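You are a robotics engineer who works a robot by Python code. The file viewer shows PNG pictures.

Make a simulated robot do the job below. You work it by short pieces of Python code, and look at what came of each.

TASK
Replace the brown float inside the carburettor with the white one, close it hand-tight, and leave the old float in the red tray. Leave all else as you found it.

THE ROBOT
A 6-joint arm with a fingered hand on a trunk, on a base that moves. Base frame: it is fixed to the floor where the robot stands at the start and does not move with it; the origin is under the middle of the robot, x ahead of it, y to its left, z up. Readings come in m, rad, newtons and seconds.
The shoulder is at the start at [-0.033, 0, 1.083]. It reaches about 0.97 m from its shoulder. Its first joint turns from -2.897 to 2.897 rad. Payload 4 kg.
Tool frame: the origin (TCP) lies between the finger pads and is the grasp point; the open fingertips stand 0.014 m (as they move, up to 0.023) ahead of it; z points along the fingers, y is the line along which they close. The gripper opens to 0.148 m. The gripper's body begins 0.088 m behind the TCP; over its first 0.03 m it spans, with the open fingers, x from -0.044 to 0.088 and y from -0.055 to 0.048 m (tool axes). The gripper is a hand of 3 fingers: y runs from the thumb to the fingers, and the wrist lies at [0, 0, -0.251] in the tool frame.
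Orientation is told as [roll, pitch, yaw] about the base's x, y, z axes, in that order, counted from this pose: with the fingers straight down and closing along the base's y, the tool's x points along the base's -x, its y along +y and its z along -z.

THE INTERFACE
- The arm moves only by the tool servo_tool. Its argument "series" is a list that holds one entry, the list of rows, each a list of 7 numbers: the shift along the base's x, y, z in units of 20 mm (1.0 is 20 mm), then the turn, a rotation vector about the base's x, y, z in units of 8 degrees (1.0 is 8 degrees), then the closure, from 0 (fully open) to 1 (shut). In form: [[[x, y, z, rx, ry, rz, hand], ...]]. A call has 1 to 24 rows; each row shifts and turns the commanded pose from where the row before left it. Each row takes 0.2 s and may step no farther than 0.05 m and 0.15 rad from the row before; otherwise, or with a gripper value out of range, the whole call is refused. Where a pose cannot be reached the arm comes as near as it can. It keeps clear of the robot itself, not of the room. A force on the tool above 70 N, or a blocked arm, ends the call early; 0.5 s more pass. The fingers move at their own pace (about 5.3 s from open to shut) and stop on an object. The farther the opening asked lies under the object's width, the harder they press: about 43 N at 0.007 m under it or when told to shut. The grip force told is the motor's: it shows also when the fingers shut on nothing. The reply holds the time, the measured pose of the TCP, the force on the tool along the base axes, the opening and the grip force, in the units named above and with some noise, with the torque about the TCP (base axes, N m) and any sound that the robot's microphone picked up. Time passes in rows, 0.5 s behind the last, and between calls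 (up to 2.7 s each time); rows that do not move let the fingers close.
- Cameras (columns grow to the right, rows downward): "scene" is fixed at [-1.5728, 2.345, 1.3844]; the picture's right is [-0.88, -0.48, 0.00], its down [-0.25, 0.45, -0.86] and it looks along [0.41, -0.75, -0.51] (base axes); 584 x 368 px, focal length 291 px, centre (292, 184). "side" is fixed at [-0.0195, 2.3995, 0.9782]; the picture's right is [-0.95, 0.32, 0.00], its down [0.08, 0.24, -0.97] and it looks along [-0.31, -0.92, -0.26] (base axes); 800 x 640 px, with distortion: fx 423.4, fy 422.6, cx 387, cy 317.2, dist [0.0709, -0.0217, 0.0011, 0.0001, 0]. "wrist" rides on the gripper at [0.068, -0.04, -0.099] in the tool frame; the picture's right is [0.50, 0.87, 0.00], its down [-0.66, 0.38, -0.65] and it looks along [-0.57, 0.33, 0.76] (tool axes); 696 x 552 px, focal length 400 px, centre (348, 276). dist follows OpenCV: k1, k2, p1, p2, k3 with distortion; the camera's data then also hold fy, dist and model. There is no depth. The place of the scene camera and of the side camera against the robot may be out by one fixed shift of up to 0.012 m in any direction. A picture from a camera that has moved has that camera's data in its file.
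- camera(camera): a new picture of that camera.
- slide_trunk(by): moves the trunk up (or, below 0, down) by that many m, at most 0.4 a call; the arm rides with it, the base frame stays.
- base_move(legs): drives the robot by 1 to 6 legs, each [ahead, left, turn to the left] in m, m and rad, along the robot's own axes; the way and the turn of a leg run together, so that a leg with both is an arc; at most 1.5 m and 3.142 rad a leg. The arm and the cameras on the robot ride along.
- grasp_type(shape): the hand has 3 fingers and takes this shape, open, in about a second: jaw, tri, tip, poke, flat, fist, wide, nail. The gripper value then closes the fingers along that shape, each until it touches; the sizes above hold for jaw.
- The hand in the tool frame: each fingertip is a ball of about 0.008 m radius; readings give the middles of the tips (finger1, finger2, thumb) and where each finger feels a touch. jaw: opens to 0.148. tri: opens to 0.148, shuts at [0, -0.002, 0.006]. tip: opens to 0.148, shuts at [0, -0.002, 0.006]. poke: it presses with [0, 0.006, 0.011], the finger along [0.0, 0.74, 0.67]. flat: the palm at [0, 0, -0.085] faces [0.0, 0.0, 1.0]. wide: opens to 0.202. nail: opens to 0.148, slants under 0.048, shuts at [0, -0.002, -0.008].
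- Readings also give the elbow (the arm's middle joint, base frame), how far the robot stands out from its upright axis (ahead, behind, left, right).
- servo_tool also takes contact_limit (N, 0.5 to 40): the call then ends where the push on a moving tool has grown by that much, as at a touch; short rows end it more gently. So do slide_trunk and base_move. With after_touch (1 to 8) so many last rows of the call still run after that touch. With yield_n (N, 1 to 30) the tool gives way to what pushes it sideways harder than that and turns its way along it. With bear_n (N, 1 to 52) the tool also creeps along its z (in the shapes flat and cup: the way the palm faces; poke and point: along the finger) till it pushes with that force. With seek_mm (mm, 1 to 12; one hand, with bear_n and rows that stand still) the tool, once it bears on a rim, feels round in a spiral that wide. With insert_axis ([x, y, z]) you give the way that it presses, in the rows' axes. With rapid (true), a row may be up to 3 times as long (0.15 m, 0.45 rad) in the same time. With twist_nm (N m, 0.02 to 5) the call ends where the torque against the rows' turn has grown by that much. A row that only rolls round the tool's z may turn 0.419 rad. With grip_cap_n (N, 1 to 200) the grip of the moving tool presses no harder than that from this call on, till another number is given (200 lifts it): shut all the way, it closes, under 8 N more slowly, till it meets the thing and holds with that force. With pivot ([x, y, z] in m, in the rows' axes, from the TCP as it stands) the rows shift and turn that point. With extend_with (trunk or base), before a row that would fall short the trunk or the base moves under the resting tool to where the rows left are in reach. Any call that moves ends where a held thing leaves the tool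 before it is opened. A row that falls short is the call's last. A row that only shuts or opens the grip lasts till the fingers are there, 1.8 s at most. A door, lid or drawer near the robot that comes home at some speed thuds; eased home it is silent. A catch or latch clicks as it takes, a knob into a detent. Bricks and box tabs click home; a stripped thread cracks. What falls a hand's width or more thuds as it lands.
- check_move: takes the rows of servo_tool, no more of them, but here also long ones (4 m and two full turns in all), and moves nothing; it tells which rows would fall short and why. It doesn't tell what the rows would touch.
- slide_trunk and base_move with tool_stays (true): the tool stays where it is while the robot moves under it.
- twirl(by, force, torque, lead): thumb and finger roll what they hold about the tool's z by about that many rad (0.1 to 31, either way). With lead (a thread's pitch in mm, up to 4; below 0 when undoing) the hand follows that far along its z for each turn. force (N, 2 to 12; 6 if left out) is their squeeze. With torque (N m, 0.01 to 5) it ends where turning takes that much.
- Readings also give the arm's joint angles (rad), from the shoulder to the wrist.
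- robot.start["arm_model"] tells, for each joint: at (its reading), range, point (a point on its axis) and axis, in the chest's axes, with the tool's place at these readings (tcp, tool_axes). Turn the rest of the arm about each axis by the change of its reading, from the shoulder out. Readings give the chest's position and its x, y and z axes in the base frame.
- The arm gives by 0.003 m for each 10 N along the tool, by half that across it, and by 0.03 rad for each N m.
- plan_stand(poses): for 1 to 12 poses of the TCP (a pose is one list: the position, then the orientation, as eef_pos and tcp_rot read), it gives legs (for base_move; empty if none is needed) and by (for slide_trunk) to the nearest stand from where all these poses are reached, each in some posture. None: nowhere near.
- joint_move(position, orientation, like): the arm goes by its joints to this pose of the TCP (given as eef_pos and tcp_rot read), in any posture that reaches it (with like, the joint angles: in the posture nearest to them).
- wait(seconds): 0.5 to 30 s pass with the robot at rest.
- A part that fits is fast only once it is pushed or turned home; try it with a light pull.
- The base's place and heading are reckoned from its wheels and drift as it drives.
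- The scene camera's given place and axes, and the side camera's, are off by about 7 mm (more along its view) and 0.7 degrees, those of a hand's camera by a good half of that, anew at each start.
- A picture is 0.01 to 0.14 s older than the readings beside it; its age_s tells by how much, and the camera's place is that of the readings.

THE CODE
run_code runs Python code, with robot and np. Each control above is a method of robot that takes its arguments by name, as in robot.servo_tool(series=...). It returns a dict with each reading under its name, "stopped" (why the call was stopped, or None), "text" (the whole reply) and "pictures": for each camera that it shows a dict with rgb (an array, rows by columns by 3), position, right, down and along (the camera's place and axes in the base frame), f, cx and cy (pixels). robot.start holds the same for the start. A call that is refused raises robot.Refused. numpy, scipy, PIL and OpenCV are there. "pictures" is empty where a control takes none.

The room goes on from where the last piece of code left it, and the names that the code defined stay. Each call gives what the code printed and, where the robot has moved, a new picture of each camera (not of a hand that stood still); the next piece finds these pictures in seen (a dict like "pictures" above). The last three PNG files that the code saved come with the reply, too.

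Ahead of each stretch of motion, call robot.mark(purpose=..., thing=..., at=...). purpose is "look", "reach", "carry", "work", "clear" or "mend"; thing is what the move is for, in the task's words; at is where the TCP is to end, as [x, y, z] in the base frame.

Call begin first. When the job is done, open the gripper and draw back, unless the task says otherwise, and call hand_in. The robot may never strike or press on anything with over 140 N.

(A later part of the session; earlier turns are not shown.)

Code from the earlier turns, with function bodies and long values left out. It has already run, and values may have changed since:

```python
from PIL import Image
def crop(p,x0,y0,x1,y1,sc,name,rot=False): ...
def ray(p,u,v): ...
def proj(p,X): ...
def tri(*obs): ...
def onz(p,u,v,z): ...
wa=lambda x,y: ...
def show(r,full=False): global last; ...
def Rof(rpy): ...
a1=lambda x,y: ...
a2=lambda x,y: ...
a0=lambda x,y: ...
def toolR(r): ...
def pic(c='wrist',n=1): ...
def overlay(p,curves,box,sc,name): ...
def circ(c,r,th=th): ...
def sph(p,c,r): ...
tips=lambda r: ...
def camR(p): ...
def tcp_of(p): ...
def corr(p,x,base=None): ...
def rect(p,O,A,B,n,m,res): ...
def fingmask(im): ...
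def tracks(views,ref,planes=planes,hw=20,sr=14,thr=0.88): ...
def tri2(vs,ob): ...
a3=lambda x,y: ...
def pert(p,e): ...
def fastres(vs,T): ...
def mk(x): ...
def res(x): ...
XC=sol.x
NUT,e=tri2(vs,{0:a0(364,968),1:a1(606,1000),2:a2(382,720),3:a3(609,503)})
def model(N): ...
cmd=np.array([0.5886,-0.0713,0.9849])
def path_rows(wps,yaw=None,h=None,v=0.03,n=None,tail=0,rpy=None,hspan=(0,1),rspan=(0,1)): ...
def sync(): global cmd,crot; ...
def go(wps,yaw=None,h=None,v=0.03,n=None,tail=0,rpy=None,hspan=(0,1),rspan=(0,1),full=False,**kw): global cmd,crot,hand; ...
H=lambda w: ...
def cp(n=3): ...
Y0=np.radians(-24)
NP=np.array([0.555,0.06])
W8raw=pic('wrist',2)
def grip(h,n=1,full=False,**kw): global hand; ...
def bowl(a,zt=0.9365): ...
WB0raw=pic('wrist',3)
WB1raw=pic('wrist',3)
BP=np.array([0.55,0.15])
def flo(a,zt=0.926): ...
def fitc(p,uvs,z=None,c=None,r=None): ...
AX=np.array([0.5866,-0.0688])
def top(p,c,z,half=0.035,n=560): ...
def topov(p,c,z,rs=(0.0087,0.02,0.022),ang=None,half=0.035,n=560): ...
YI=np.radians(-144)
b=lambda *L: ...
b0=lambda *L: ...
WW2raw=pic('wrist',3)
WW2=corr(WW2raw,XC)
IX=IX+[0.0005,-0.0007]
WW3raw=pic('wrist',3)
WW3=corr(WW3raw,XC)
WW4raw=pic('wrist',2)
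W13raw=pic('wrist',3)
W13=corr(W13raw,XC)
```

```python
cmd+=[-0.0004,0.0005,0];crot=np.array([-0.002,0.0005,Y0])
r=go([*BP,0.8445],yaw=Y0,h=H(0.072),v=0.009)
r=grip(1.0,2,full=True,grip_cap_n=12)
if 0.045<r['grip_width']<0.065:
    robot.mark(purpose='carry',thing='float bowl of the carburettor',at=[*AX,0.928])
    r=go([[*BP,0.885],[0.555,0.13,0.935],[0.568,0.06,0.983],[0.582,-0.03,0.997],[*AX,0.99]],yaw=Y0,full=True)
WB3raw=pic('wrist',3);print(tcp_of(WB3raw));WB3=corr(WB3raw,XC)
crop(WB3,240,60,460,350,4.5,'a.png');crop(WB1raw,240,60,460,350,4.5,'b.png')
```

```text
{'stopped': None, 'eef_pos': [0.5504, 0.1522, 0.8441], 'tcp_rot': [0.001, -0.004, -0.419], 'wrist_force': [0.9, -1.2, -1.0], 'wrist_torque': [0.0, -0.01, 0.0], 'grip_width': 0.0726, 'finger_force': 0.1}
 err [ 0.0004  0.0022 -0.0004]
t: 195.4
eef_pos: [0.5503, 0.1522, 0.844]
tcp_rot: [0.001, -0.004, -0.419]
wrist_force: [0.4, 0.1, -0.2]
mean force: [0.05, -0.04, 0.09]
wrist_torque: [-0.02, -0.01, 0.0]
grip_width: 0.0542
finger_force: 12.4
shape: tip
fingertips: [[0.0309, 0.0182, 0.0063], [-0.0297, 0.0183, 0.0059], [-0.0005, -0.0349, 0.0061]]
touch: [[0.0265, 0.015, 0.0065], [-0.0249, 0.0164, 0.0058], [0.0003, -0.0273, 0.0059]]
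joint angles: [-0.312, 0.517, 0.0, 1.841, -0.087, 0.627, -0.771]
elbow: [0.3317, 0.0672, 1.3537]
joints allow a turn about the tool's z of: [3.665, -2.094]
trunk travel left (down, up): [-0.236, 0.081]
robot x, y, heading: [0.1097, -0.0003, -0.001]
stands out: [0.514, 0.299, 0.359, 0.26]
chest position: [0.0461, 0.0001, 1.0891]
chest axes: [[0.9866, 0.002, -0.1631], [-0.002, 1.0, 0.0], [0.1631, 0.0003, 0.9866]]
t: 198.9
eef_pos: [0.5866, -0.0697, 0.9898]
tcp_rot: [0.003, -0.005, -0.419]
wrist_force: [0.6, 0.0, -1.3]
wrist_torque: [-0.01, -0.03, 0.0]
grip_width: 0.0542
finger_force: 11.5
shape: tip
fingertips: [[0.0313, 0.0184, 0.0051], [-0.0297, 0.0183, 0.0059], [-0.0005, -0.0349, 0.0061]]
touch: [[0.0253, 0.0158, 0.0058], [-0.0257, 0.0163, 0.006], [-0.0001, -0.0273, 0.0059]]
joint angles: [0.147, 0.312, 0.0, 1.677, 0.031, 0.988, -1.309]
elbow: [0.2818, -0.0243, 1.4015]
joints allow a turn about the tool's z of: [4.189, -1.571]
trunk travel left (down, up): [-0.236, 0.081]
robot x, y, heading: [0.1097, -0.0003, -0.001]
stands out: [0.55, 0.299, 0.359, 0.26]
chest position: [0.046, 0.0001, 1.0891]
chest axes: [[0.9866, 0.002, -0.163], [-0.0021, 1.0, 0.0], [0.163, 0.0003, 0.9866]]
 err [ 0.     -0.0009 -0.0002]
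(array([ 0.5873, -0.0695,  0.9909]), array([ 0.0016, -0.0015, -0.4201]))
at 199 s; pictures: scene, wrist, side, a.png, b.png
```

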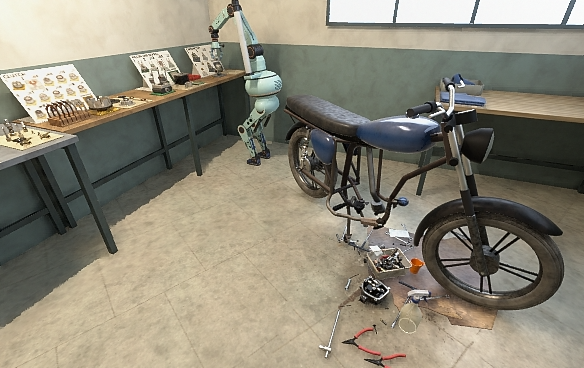

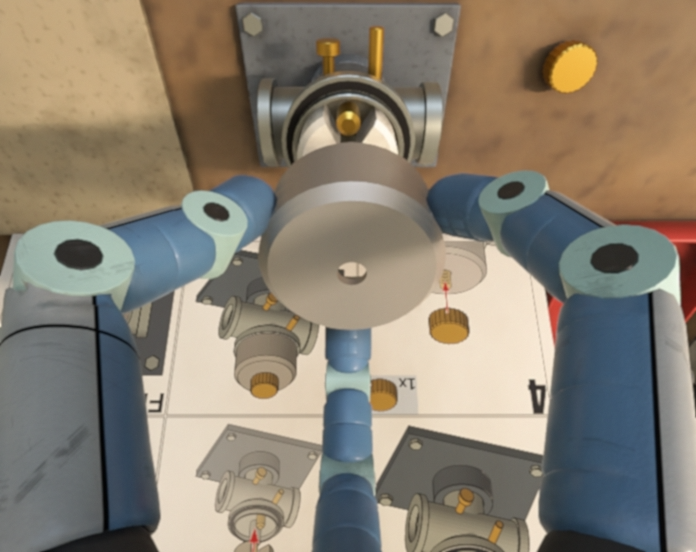

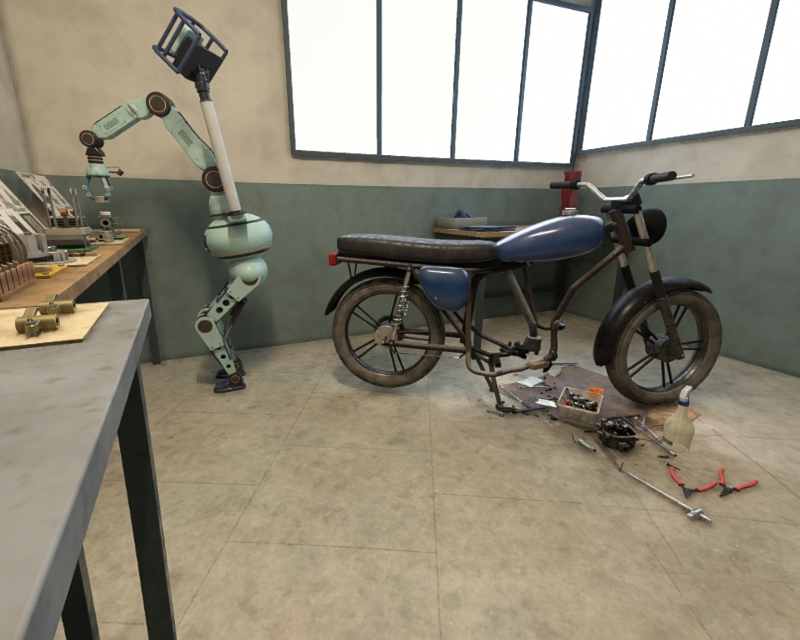

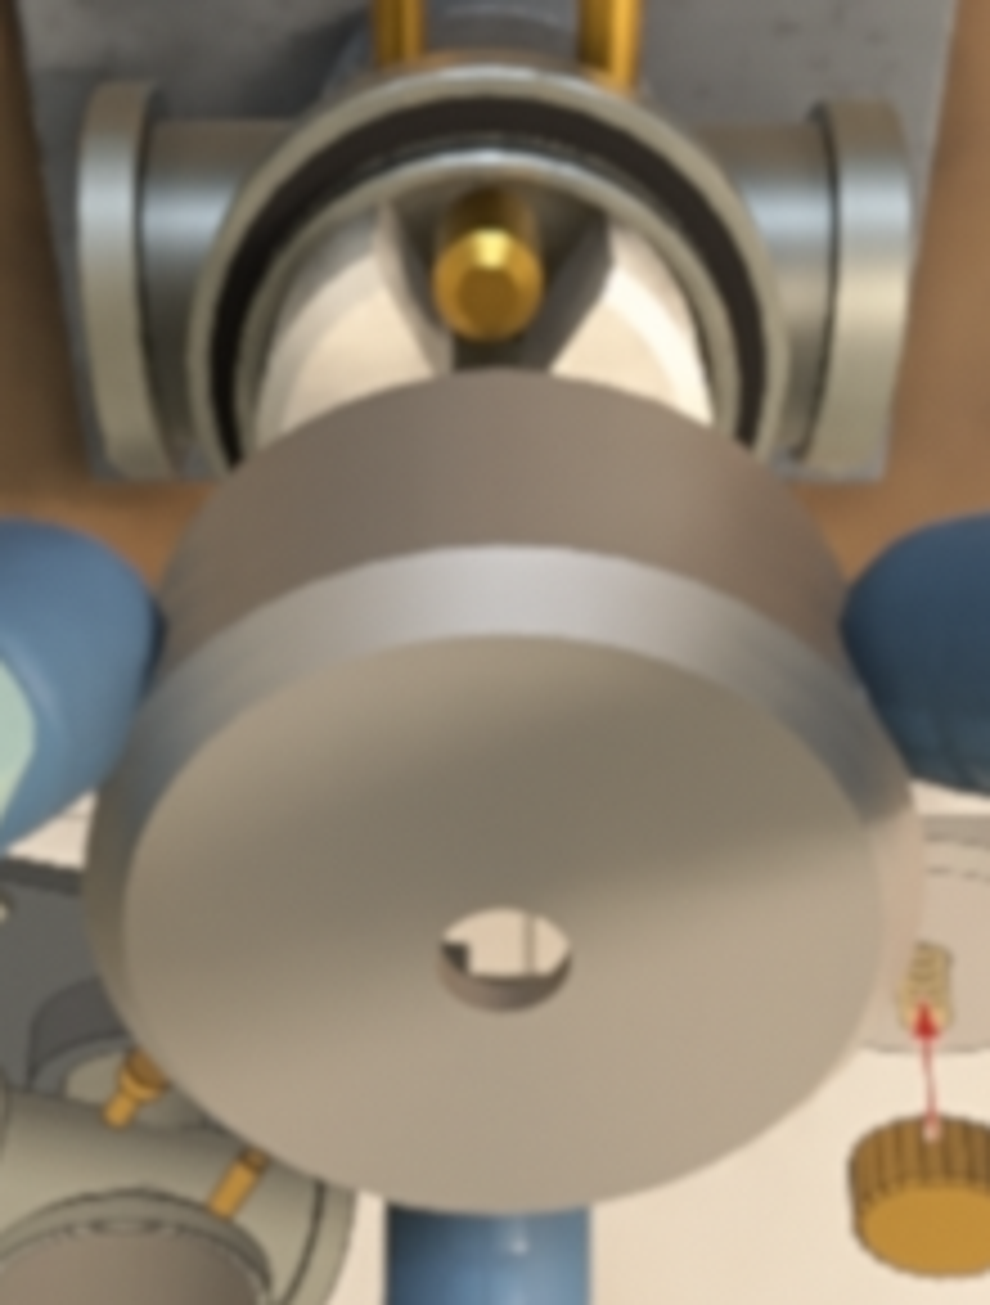

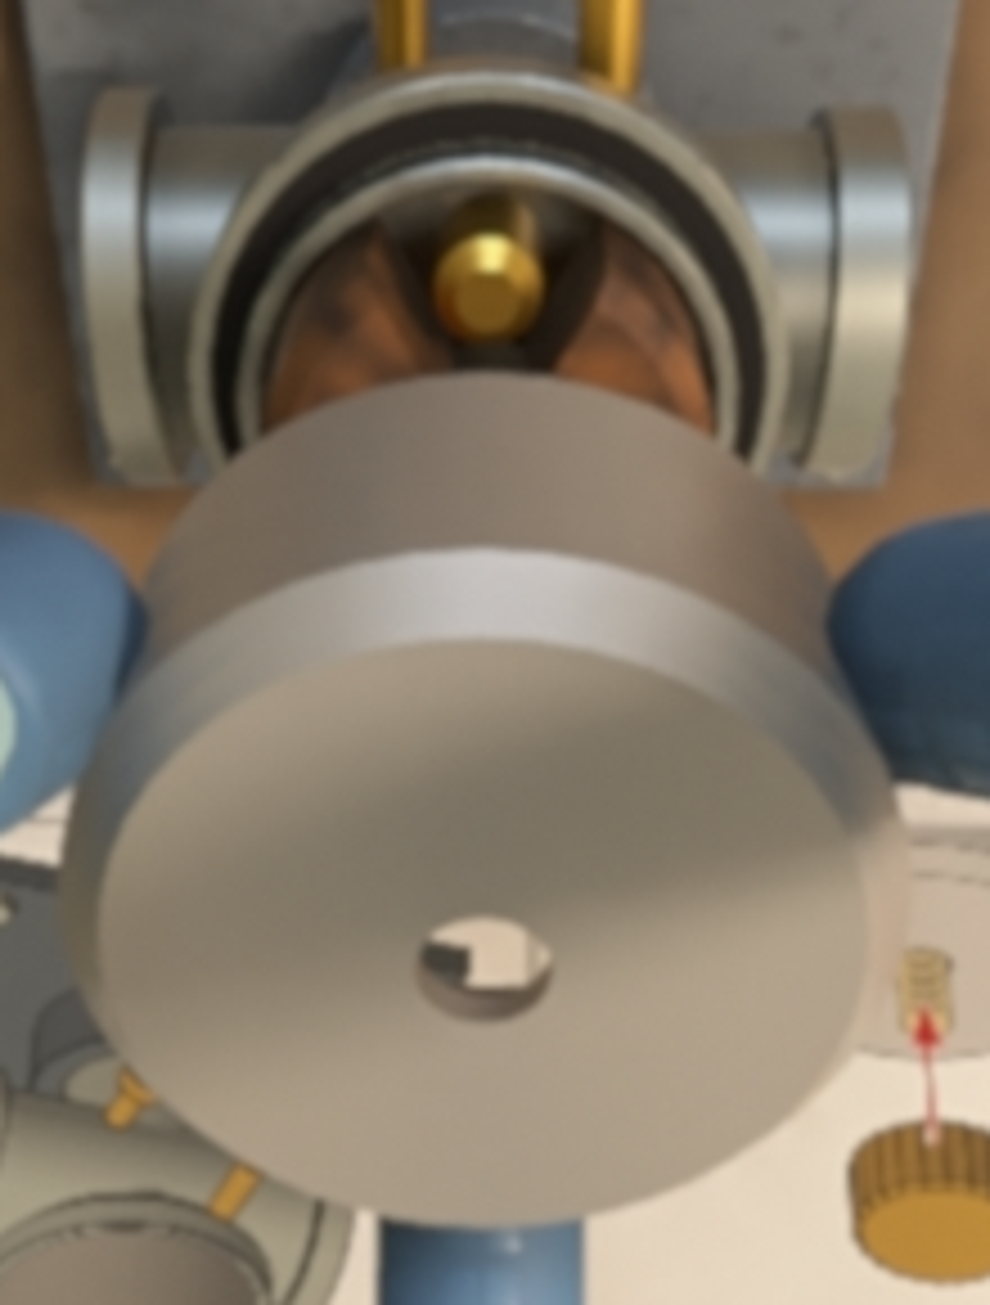

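```python
BX=cmd[:2]+[0.0,-0.001]
r=go([[*BX,0.98],[*BX,0.9445]],yaw=Y0,v=0.006,contact_limit=3)
WB4raw=pic('wrist',3);print(tcp_of(WB4raw));WB4=corr(WB4raw,XC)
crop(WB4,240,90,460,350,4.5,'a.png');crop(WB0raw,240,90,460,350,4.5,'b.png')
```

```text
{'stopped': None, 'eef_pos': [0.5867, -0.0693, 0.9439], 'tcp_rot': [0.001, -0.004, -0.42], 'wrist_force': [-0.3, 0.3, -1.4], 'wrist_torque': [0.04, -0.02, -0.02], 'grip_width': 0.0543, 'finger_force': 11.9}
 err [ 0.0001  0.0005 -0.0006]
(array([ 0.5875, -0.0692,  0.9445]), array([ 0.0023, -0.0042, -0.42  ]))
at 202 s; pictures: scene, wrist, side, a.png, b.png
```

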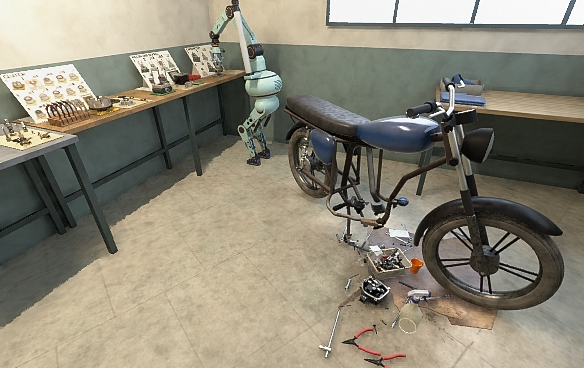

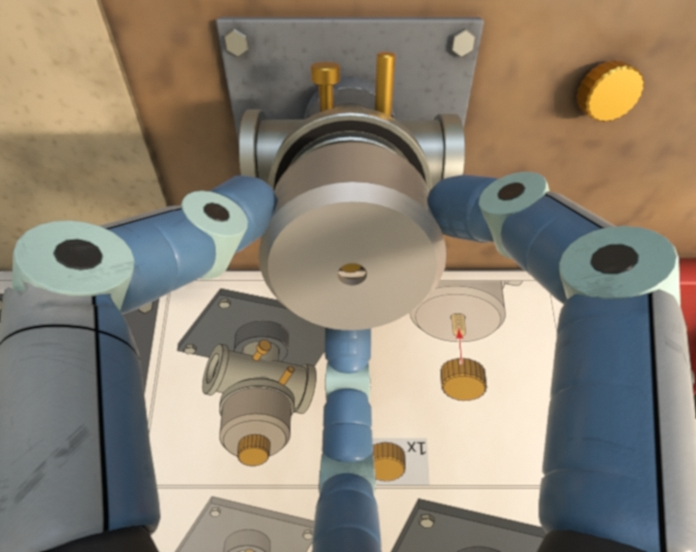

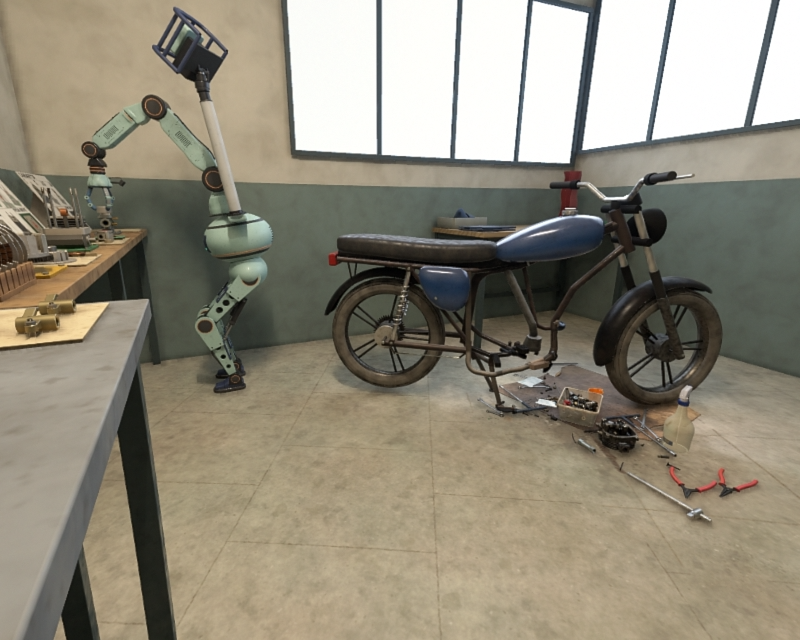

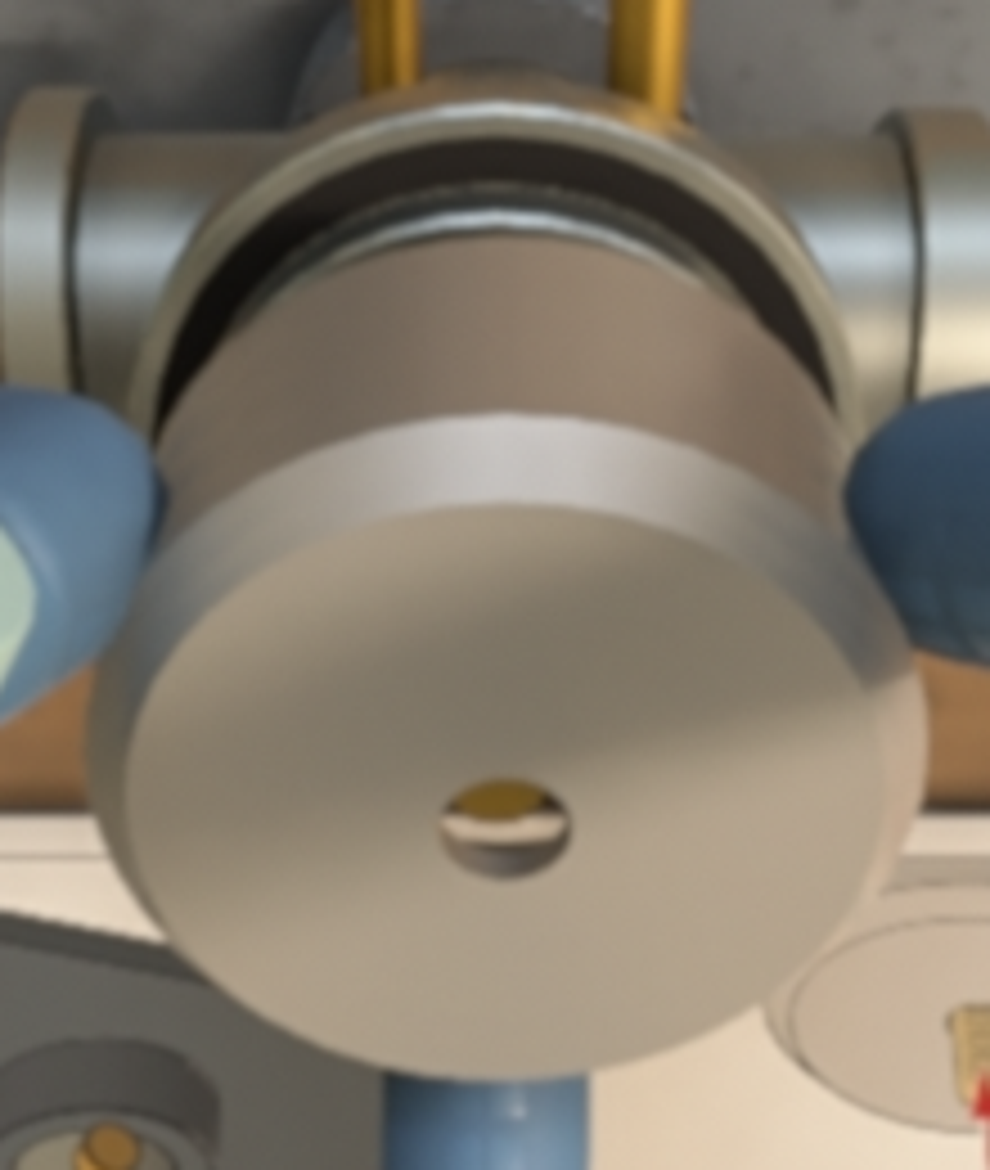

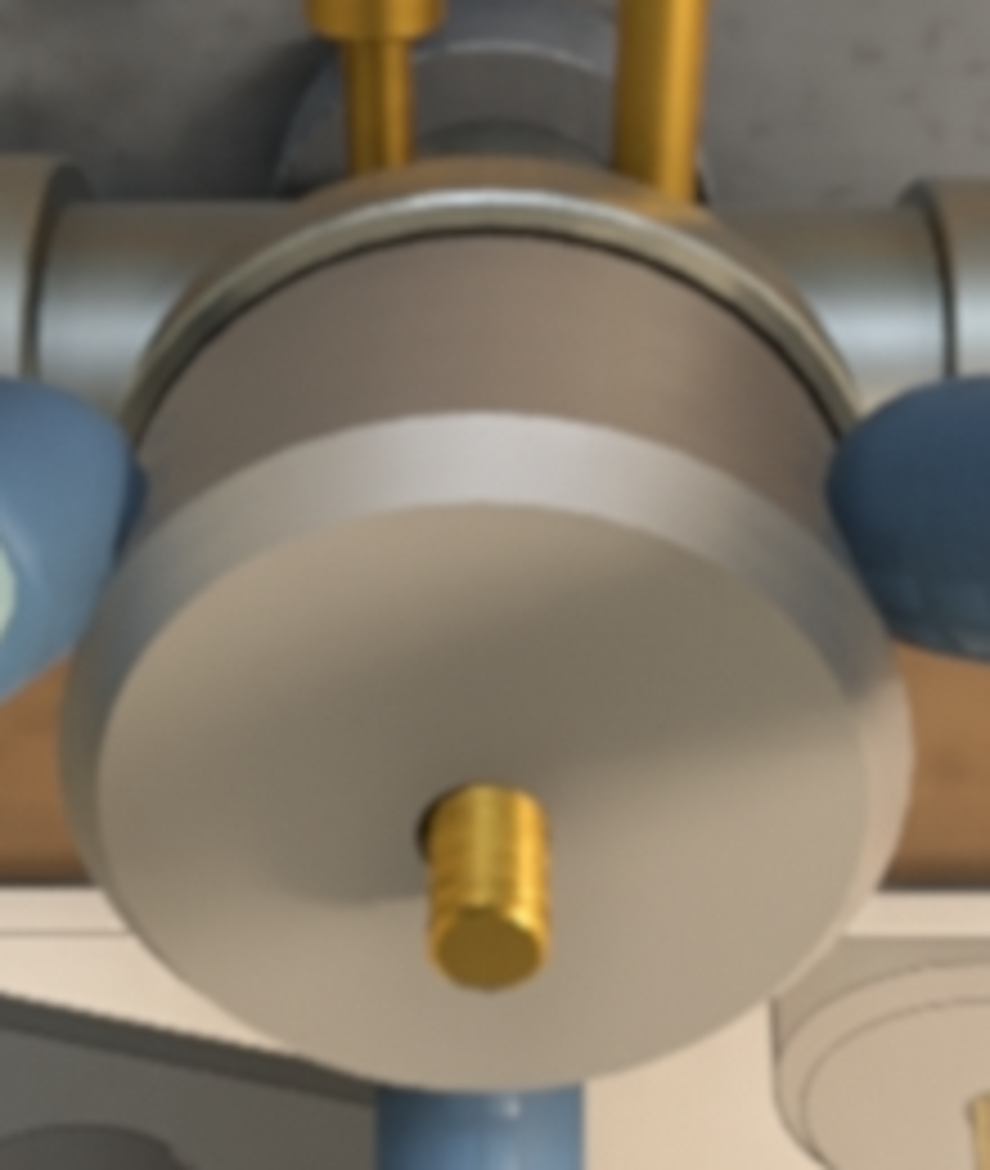

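```python
BX=BX+[0,-0.0004]
r=go([[*BX,0.943],[*BX,0.924]],yaw=Y0,n=14,contact_limit=5,full=True)
WB5raw=pic('wrist',3);print(tcp_of(WB5raw))
crop(WB5raw,240,90,460,350,4.5,'a.png')
```

```text
t: 204.7
eef_pos: [0.5872, -0.0702, 0.9287]
tcp_rot: [0.001, -0.004, -0.42]
wrist_force: [-0.5, -0.2, 0.5]
wrist_torque: [0.0, 0.01, 0.0]
grip_width: 0.0545
finger_force: 11.6
shape: tip
fingertips: [[0.0305, 0.0189, 0.0047], [-0.0302, 0.0179, 0.0062], [0.0003, -0.0331, 0.0049]]
touch: [[0.0263, 0.0159, 0.0056], [-0.0249, 0.0155, 0.0052], [0.0, -0.0275, 0.005]]
joint angles: [0.147, 0.398, 0.0, 1.738, 0.033, 0.84, -1.316]
elbow: [0.305, -0.0254, 1.3794]
joints allow a turn about the tool's z of: [4.189, -1.571]
trunk travel left (down, up): [-0.236, 0.081]
robot x, y, heading: [0.1097, -0.0003, -0.001]
stands out: [0.55, 0.299, 0.359, 0.26]
chest position: [0.046, 0.0001, 1.0891]
chest axes: [[0.9866, 0.002, -0.163], [-0.002, 1.0, 0.0], [0.163, 0.0003, 0.9866]]
stopped in row 13: the force on the tool changed by as much as was asked; the commanded pose now lies on the row's line, as far along as the tool got
sync [ 0.5873 -0.07    0.9291] [ 0.0018 -0.0037 -0.4198]
(array([ 0.5874, -0.0698,  0.9294]), array([ 0.0026, -0.0034, -0.4197]))
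at 205 s; pictures: scene, wrist, side, a.png
```

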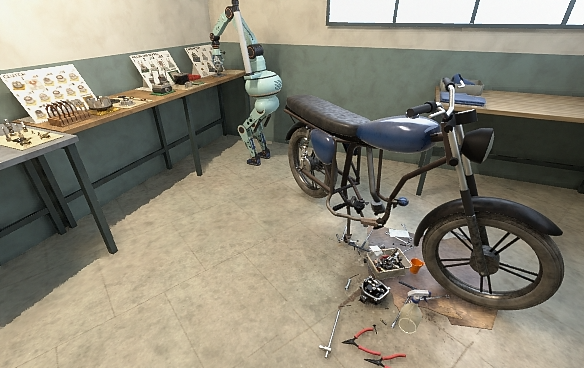

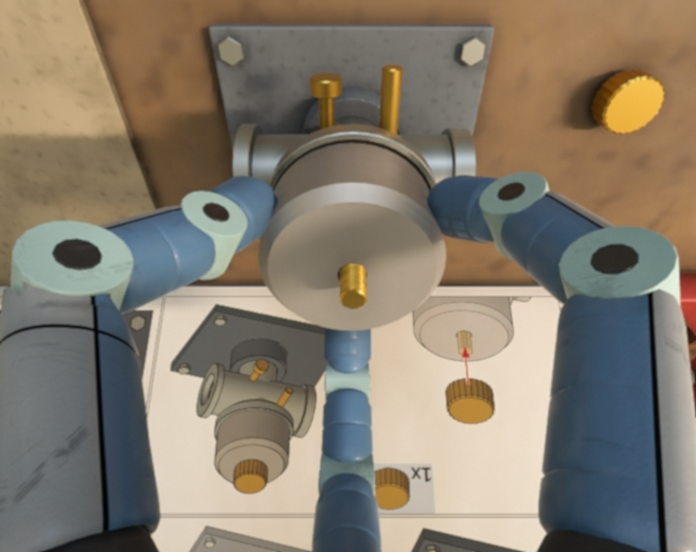

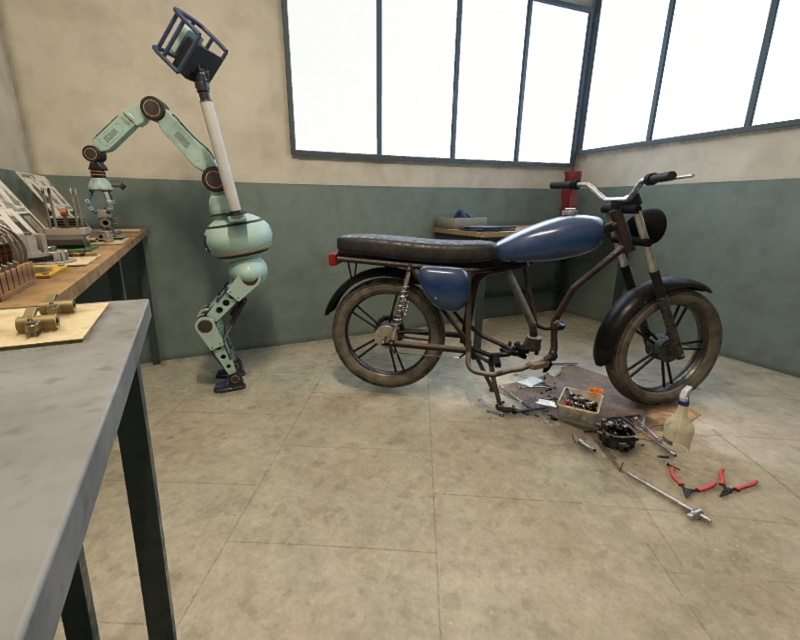

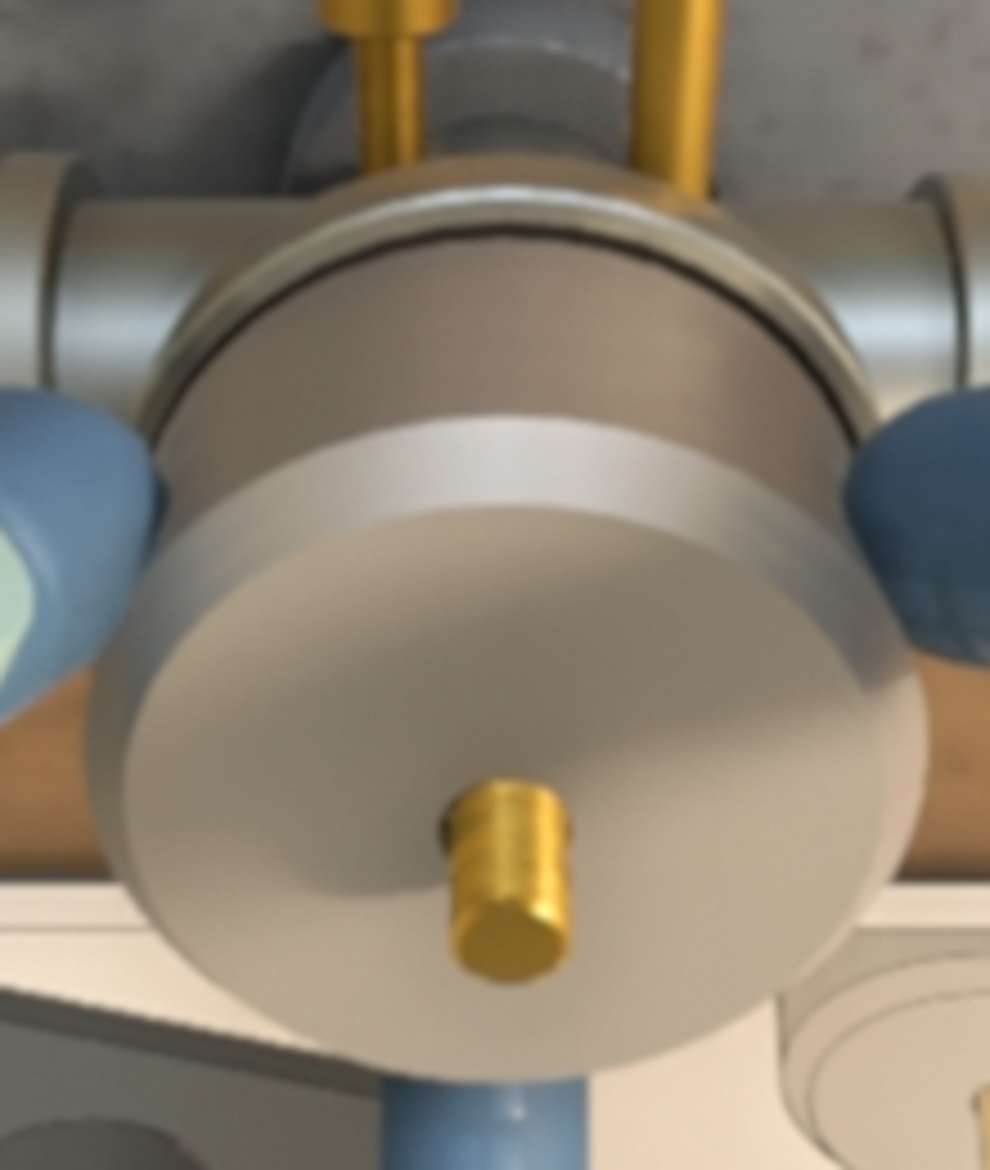

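```python
crot=np.array([0.0015,-0.0035,-0.4198])
robot.mark(purpose='clear',thing='float bowl of the carburettor',at=[*AX,0.975])
grip(H(0.072))
robot.mark(purpose='reach',thing='brass nut',at=[*NP,0.8365])
r=go([[*cmd[:2],0.972],[0.582,-0.045,0.986],[0.568,0.02,0.98],[0.557,0.058,0.935],[*NP,0.865]],yaw=Y0,h=H(0.042),hspan=(0.3,0.8),full=True)
W14raw=pic('wrist',3);W14=corr(W14raw,XC);print(tcp_of(W14raw))
Image.fromarray(topov(W14,NP,0.8345,rs=(0.013,),half=0.025,n=800)).save('a.png')
```

```text
{'stopped': None, 'eef_pos': [0.5872, -0.0703, 0.9283], 'tcp_rot': [0.001, -0.004, -0.42], 'wrist_force': [0.3, -0.1, 0.3], 'wrist_torque': [-0.01, 0.01, -0.03], 'grip_width': 0.0724, 'finger_force': 0.1}
t: 208.7
eef_pos: [0.5561, 0.0612, 0.8654]
tcp_rot: [0.004, 0.001, -0.42]
wrist_force: [-0.6, 1.0, -0.1]
wrist_torque: [0.05, 0.0, 0.0]
grip_width: 0.0423
finger_force: 0.2
shape: tip
fingertips: [[0.0236, 0.0148, 0.0061], [-0.0247, 0.014, 0.0053], [0.0, -0.0294, 0.0065]]
joint angles: [-0.126, 0.445, 0.0, 1.888, -0.028, 0.646, -1.002]
elbow: [0.3212, 0.0241, 1.3695]
joints allow a turn about the tool's z of: [4.014, -1.92]
trunk travel left (down, up): [-0.236, 0.081]
robot x, y, heading: [0.1097, -0.0003, -0.001]
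stands out: [0.515, 0.299, 0.359, 0.26]
chest position: [0.0461, 0.0002, 1.0891]
chest axes: [[0.9866, 0.002, -0.1631], [-0.002, 1.0, -0.0001], [0.1631, 0.0004, 0.9866]]
 err [0.0011 0.0012 0.0004]
(array([0.5563, 0.0611, 0.8649]), array([ 0.001 ,  0.0019, -0.4216]))
at 209 s; pictures: scene, wrist, side, a.png
```

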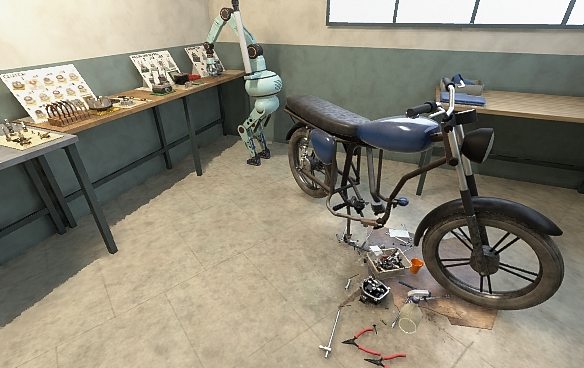

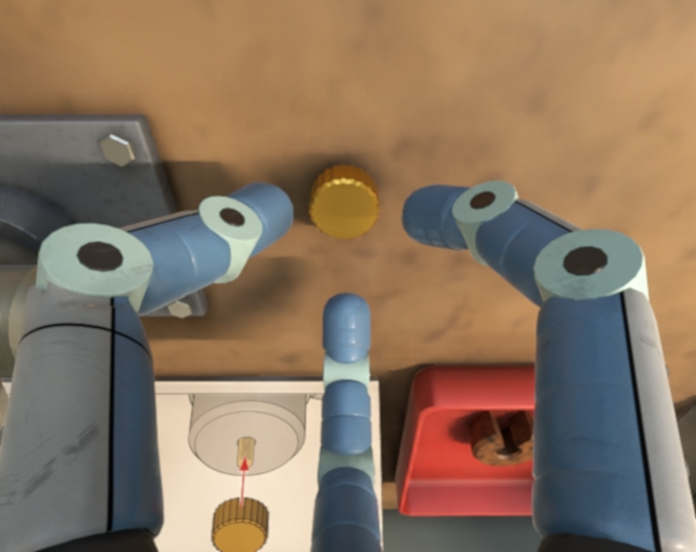

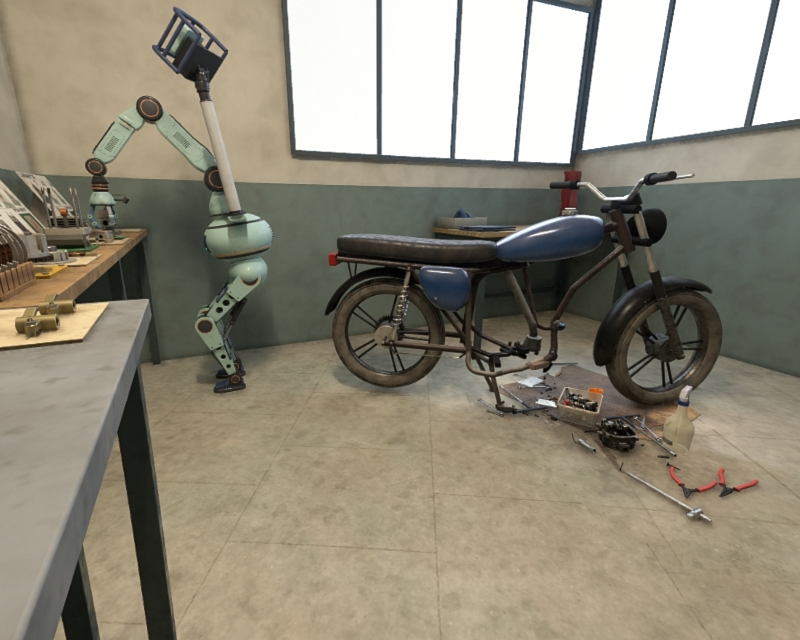

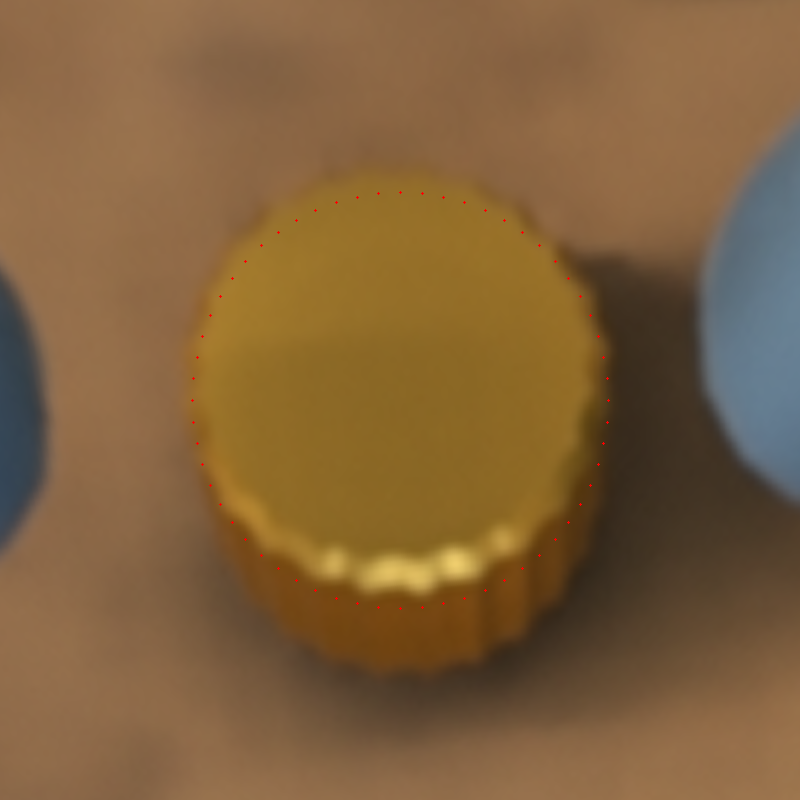

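```python
cmd+=[0.0009,0.001,0];crot=np.array([0.002,0.001,-0.42])
NG=np.array([0.5555,0.0598])
r=go([*NG,0.8365],yaw=Y0,h=H(0.036),v=0.006,contact_limit=3)
r=grip(1.0,2,full=True,grip_cap_n=10)
WN1raw=pic('wrist',2)
if 0.015<r['grip_width']<0.03:
    robot.mark(purpose='carry',thing='brass nut',at=[*AX,0.956])
    r=go([[*NG,0.88],[0.557,0.055,0.94],[0.565,0.025,0.982],[0.58,-0.04,0.995],[*AX,0.985]],yaw=Y0,full=True)
WN2raw=pic('wrist',3);WN2=corr(WN2raw,XC);print(tcp_of(WN2raw))
crop(WN1raw,260,130,440,310,6,'a.png');crop(WN2,260,130,440,310,6,'b.png')
```

```text
{'stopped': None, 'eef_pos': [0.5539, 0.0587, 0.8374], 'tcp_rot': [0.004, 0.001, -0.42], 'wrist_force': [-0.9, 0.5, -0.1], 'wrist_torque': [0.0, 0.0, 0.01], 'grip_width': 0.0349, 'finger_force': 0.0}
 err [-0.0016 -0.0011  0.0009]
t: 212.1
eef_pos: [0.5539, 0.0587, 0.8369]
tcp_rot: [0.004, 0.001, -0.42]
wrist_force: [0.5, 0.3, 0.7]
mean force: [-0.17, -0.02, -0.07]
wrist_torque: [-0.04, -0.02, 0.03]
grip_width: 0.0216
finger_force: 10.5
shape: tip
fingertips: [[0.0162, 0.009, 0.0055], [-0.016, 0.009, 0.0067], [-0.0003, -0.0175, 0.005]]
touch: [[0.0103, 0.0056, 0.0064], [-0.0117, 0.0055, 0.006], [0.0001, -0.0132, 0.0055]]
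joint angles: [-0.12, 0.501, 0.0, 1.899, -0.03, 0.579, -1.005]
elbow: [0.3349, 0.026, 1.3509]
joints allow a turn about the tool's z of: [4.014, -1.92]
trunk travel left (down, up): [-0.236, 0.081]
robot x, y, heading: [0.1097, -0.0003, -0.001]
stands out: [0.506, 0.299, 0.359, 0.26]
chest position: [0.0461, 0.0001, 1.0891]
chest axes: [[0.9866, 0.002, -0.1631], [-0.002, 1.0, 0.0], [0.1631, 0.0003, 0.9866]]
t: 214.8
eef_pos: [0.5849, -0.0706, 0.9838]
tcp_rot: [-0.003, 0.007, -0.42]
wrist_force: [0.7, -0.8, -0.4]
wrist_torque: [-0.04, -0.01, 0.0]
grip_width: 0.0216
finger_force: 10.8
shape: tip
fingertips: [[0.0162, 0.009, 0.0055], [-0.016, 0.009, 0.0067], [-0.0003, -0.0175, 0.005]]
touch: [[0.0112, 0.0069, 0.0061], [-0.0111, 0.0059, 0.0064], [0.0005, -0.0133, 0.0056]]
joint angles: [0.148, 0.321, 0.0, 1.682, 0.03, 0.983, -1.311]
elbow: [0.2821, -0.0269, 1.3974]
joints allow a turn about the tool's z of: [4.189, -1.571]
trunk travel left (down, up): [-0.236, 0.081]
robot x, y, heading: [0.1097, -0.0003, -0.001]
stands out: [0.536, 0.299, 0.359, 0.26]
chest position: [0.0461, -0.0, 1.0891]
chest axes: [[0.9866, 0.002, -0.1631], [-0.0021, 1.0, 0.0001], [0.1631, 0.0003, 0.9866]]
 err [-0.0017 -0.0018 -0.0012]
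(array([ 0.5862, -0.0704,  0.9856]), array([-0.0018,  0.0055, -0.4204]))
at 215 s; pictures: scene, wrist, side, a.png, b.png
```

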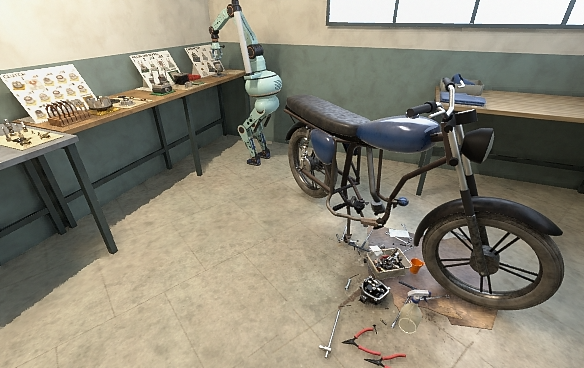

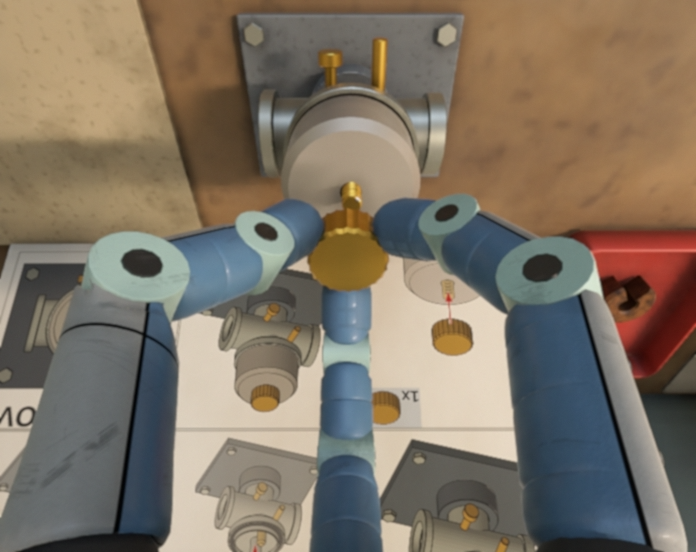

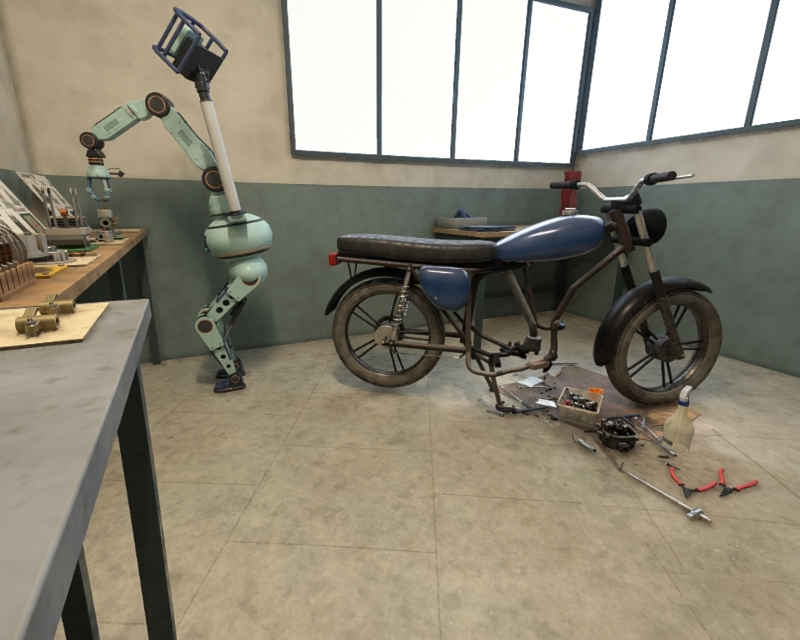

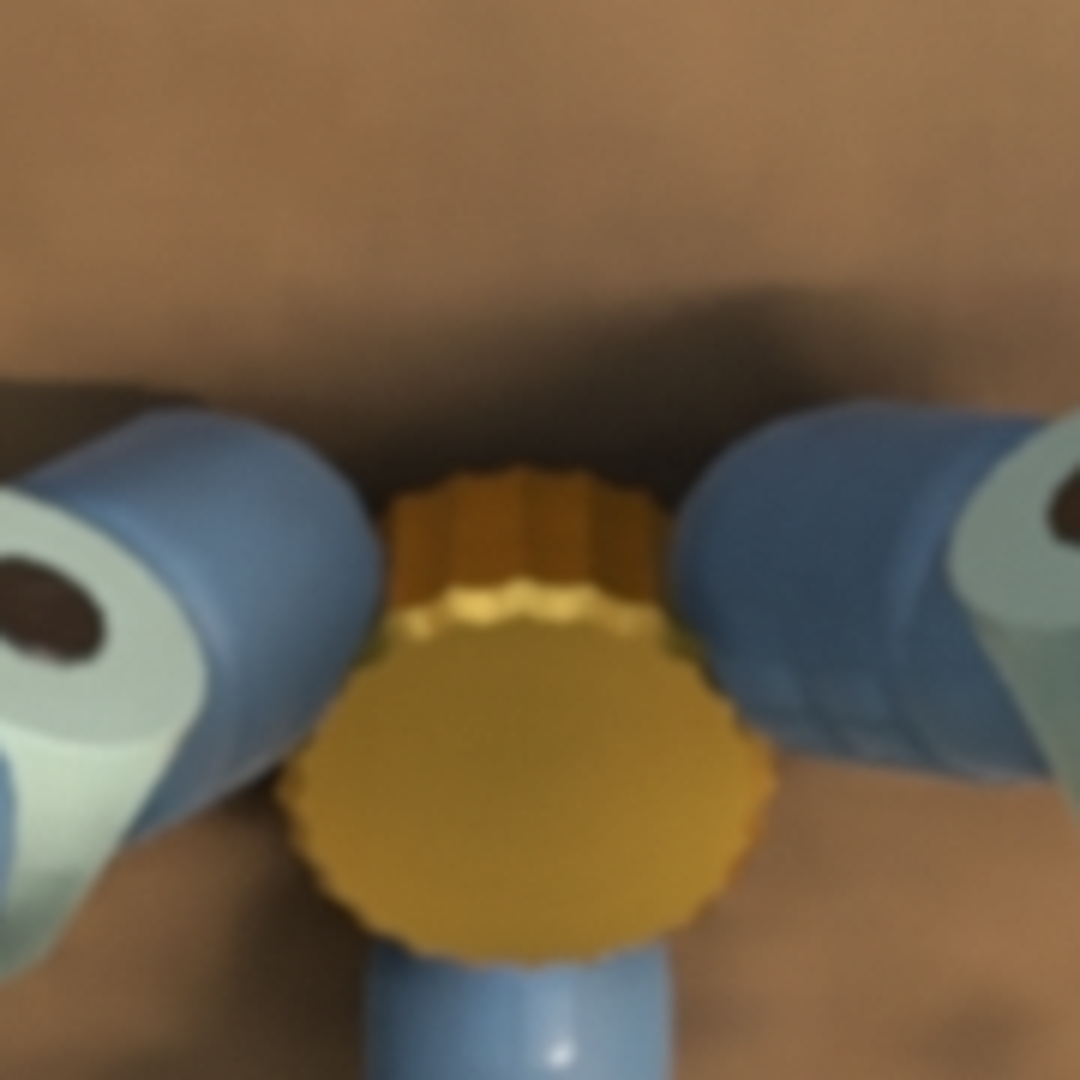

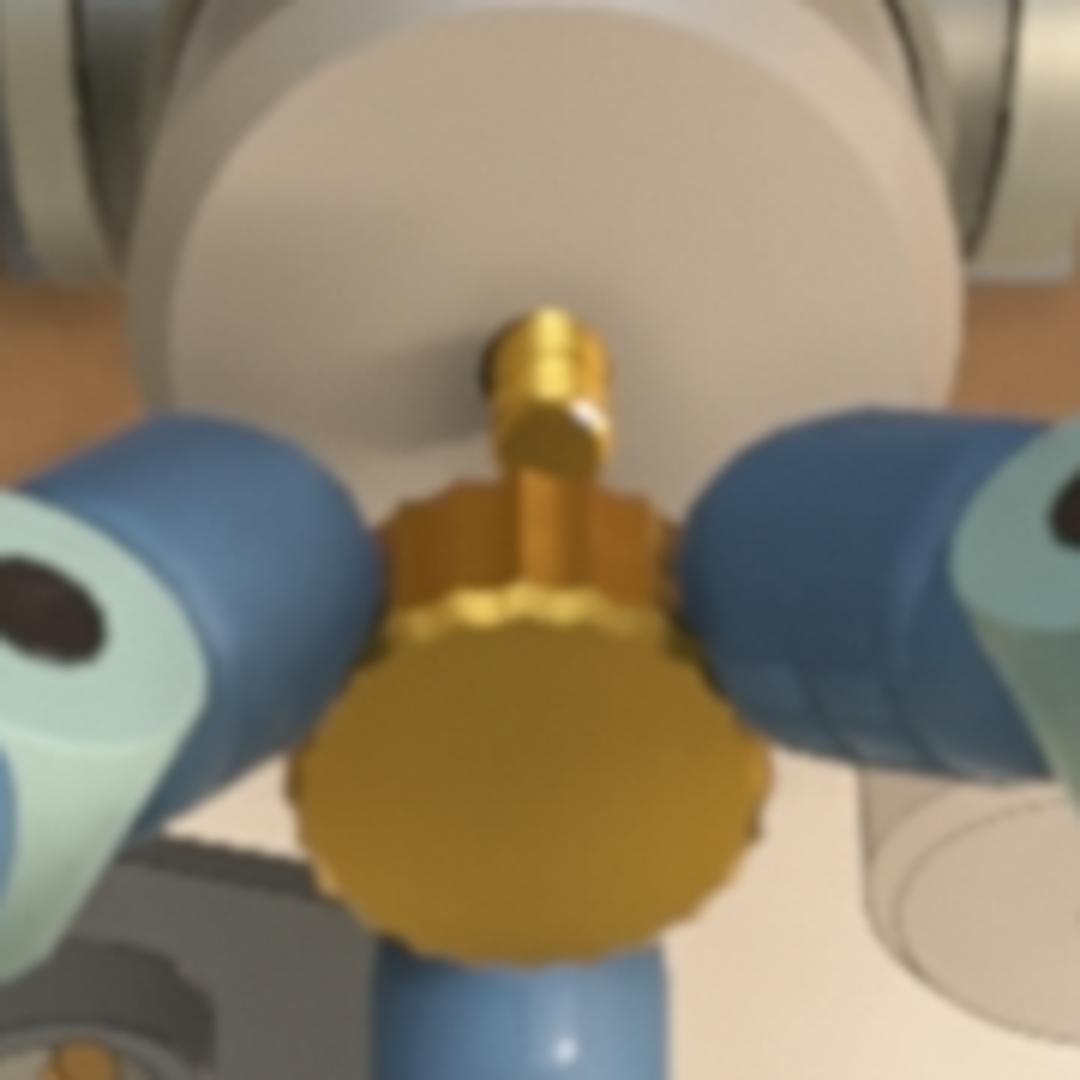

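```python
b=lambda *L:[(260+x/6,130+y/6) for x,y in L]
tz=tcp_of(WN2raw)[0][2]
for dz in (0,-0.001,-0.002): print('nut',fitc(WN2,b((530,583),(530,968),(288,778),(772,775)),z=tz+dz))
print('stud',onz(WN2,*b((552,440))[0],0.947),'bowl',fitc(WN2,b((550,8),(170,340),(925,330),(280,105),(815,105)),z=0.9365))
W8=corr(W8raw,XC);b8=lambda *L:[(230+x/4,100+y/4) for x,y in L];tz8=tcp_of(W8raw)[0][2]
for dz in (0,-0.001): print('ref nut',fitc(W8,b8((478,520),(478,777),(320,648),(638,645)),z=tz8+dz))
print('ref stud',onz(W8,*b8((493,392))[0],0.947))
```

```text
nut (array([ 0.5861, -0.0698,  0.9856,  0.0129]), 0.0001)
nut (array([ 0.5868, -0.0697,  0.9846,  0.0131]), 0.0001)
nut (array([ 0.5876, -0.0696,  0.9836,  0.0132]), 0.0001)
stud [ 0.5874 -0.0682  0.947 ] bowl (array([ 0.5888, -0.0683,  0.9365,  0.0261]), 0.0001)
ref nut (array([ 0.5862, -0.0687,  0.9863,  0.013 ]), 0.00029)
ref nut (array([ 0.5864, -0.0679,  0.9853,  0.0131]), 0.0003)
ref stud [ 0.5845 -0.0699  0.947 ]
at 215 s; pictures: none, as the robot has not moved
```

```python
cmd=np.array([0.5855,-0.0703,0.985]);crot=np.array([-0.002,0.005,-0.42])
NX=cmd[:2]+[0.0013,0.0014]
r=go([[*NX,0.975],[*NX,0.951]],yaw=Y0,n=18,contact_limit=3,full=True)
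WN3raw=pic('wrist',3);WN3=corr(WN3raw,XC)
overlay(WN3,model(NUT)[:2],(260,150,450,340),5,'a.png')
```

```text
t: 218.6
eef_pos: [0.5861, -0.0689, 0.9538]
tcp_rot: [-0.002, -0.001, -0.42]
wrist_force: [-0.7, -1.0, -2.0]
wrist_torque: [-0.03, 0.03, -0.03]
grip_width: 0.0227
finger_force: 9.5
shape: tip
fingertips: [[0.0162, 0.009, 0.0055], [-0.0153, 0.0091, 0.0048], [-0.0003, -0.0175, 0.005]]
touch: [[0.0113, 0.0062, 0.0052], [-0.011, 0.0058, 0.0047], [0.0006, -0.0132, 0.0047]]
joint angles: [0.141, 0.358, 0.0, 1.717, 0.026, 0.904, -1.304]
elbow: [0.2936, -0.0225, 1.389]
joints allow a turn about the tool's z of: [4.189, -1.571]
trunk travel left (down, up): [-0.236, 0.081]
robot x, y, heading: [0.1097, -0.0003, -0.001]
stands out: [0.537, 0.299, 0.359, 0.26]
chest position: [0.0461, -0.0, 1.0891]
chest axes: [[0.9866, 0.0021, -0.1631], [-0.0021, 1.0, 0.0001], [0.1631, 0.0002, 0.9866]]
stopped in row 16: the force on the tool changed by as much as was asked; the commanded pose now lies on the row's line, as far along as the tool got
sync [ 0.5866 -0.0691  0.9545] [-0.0023 -0.0013 -0.4208]
at 219 s; pictures: scene, wrist, side, a.png
```

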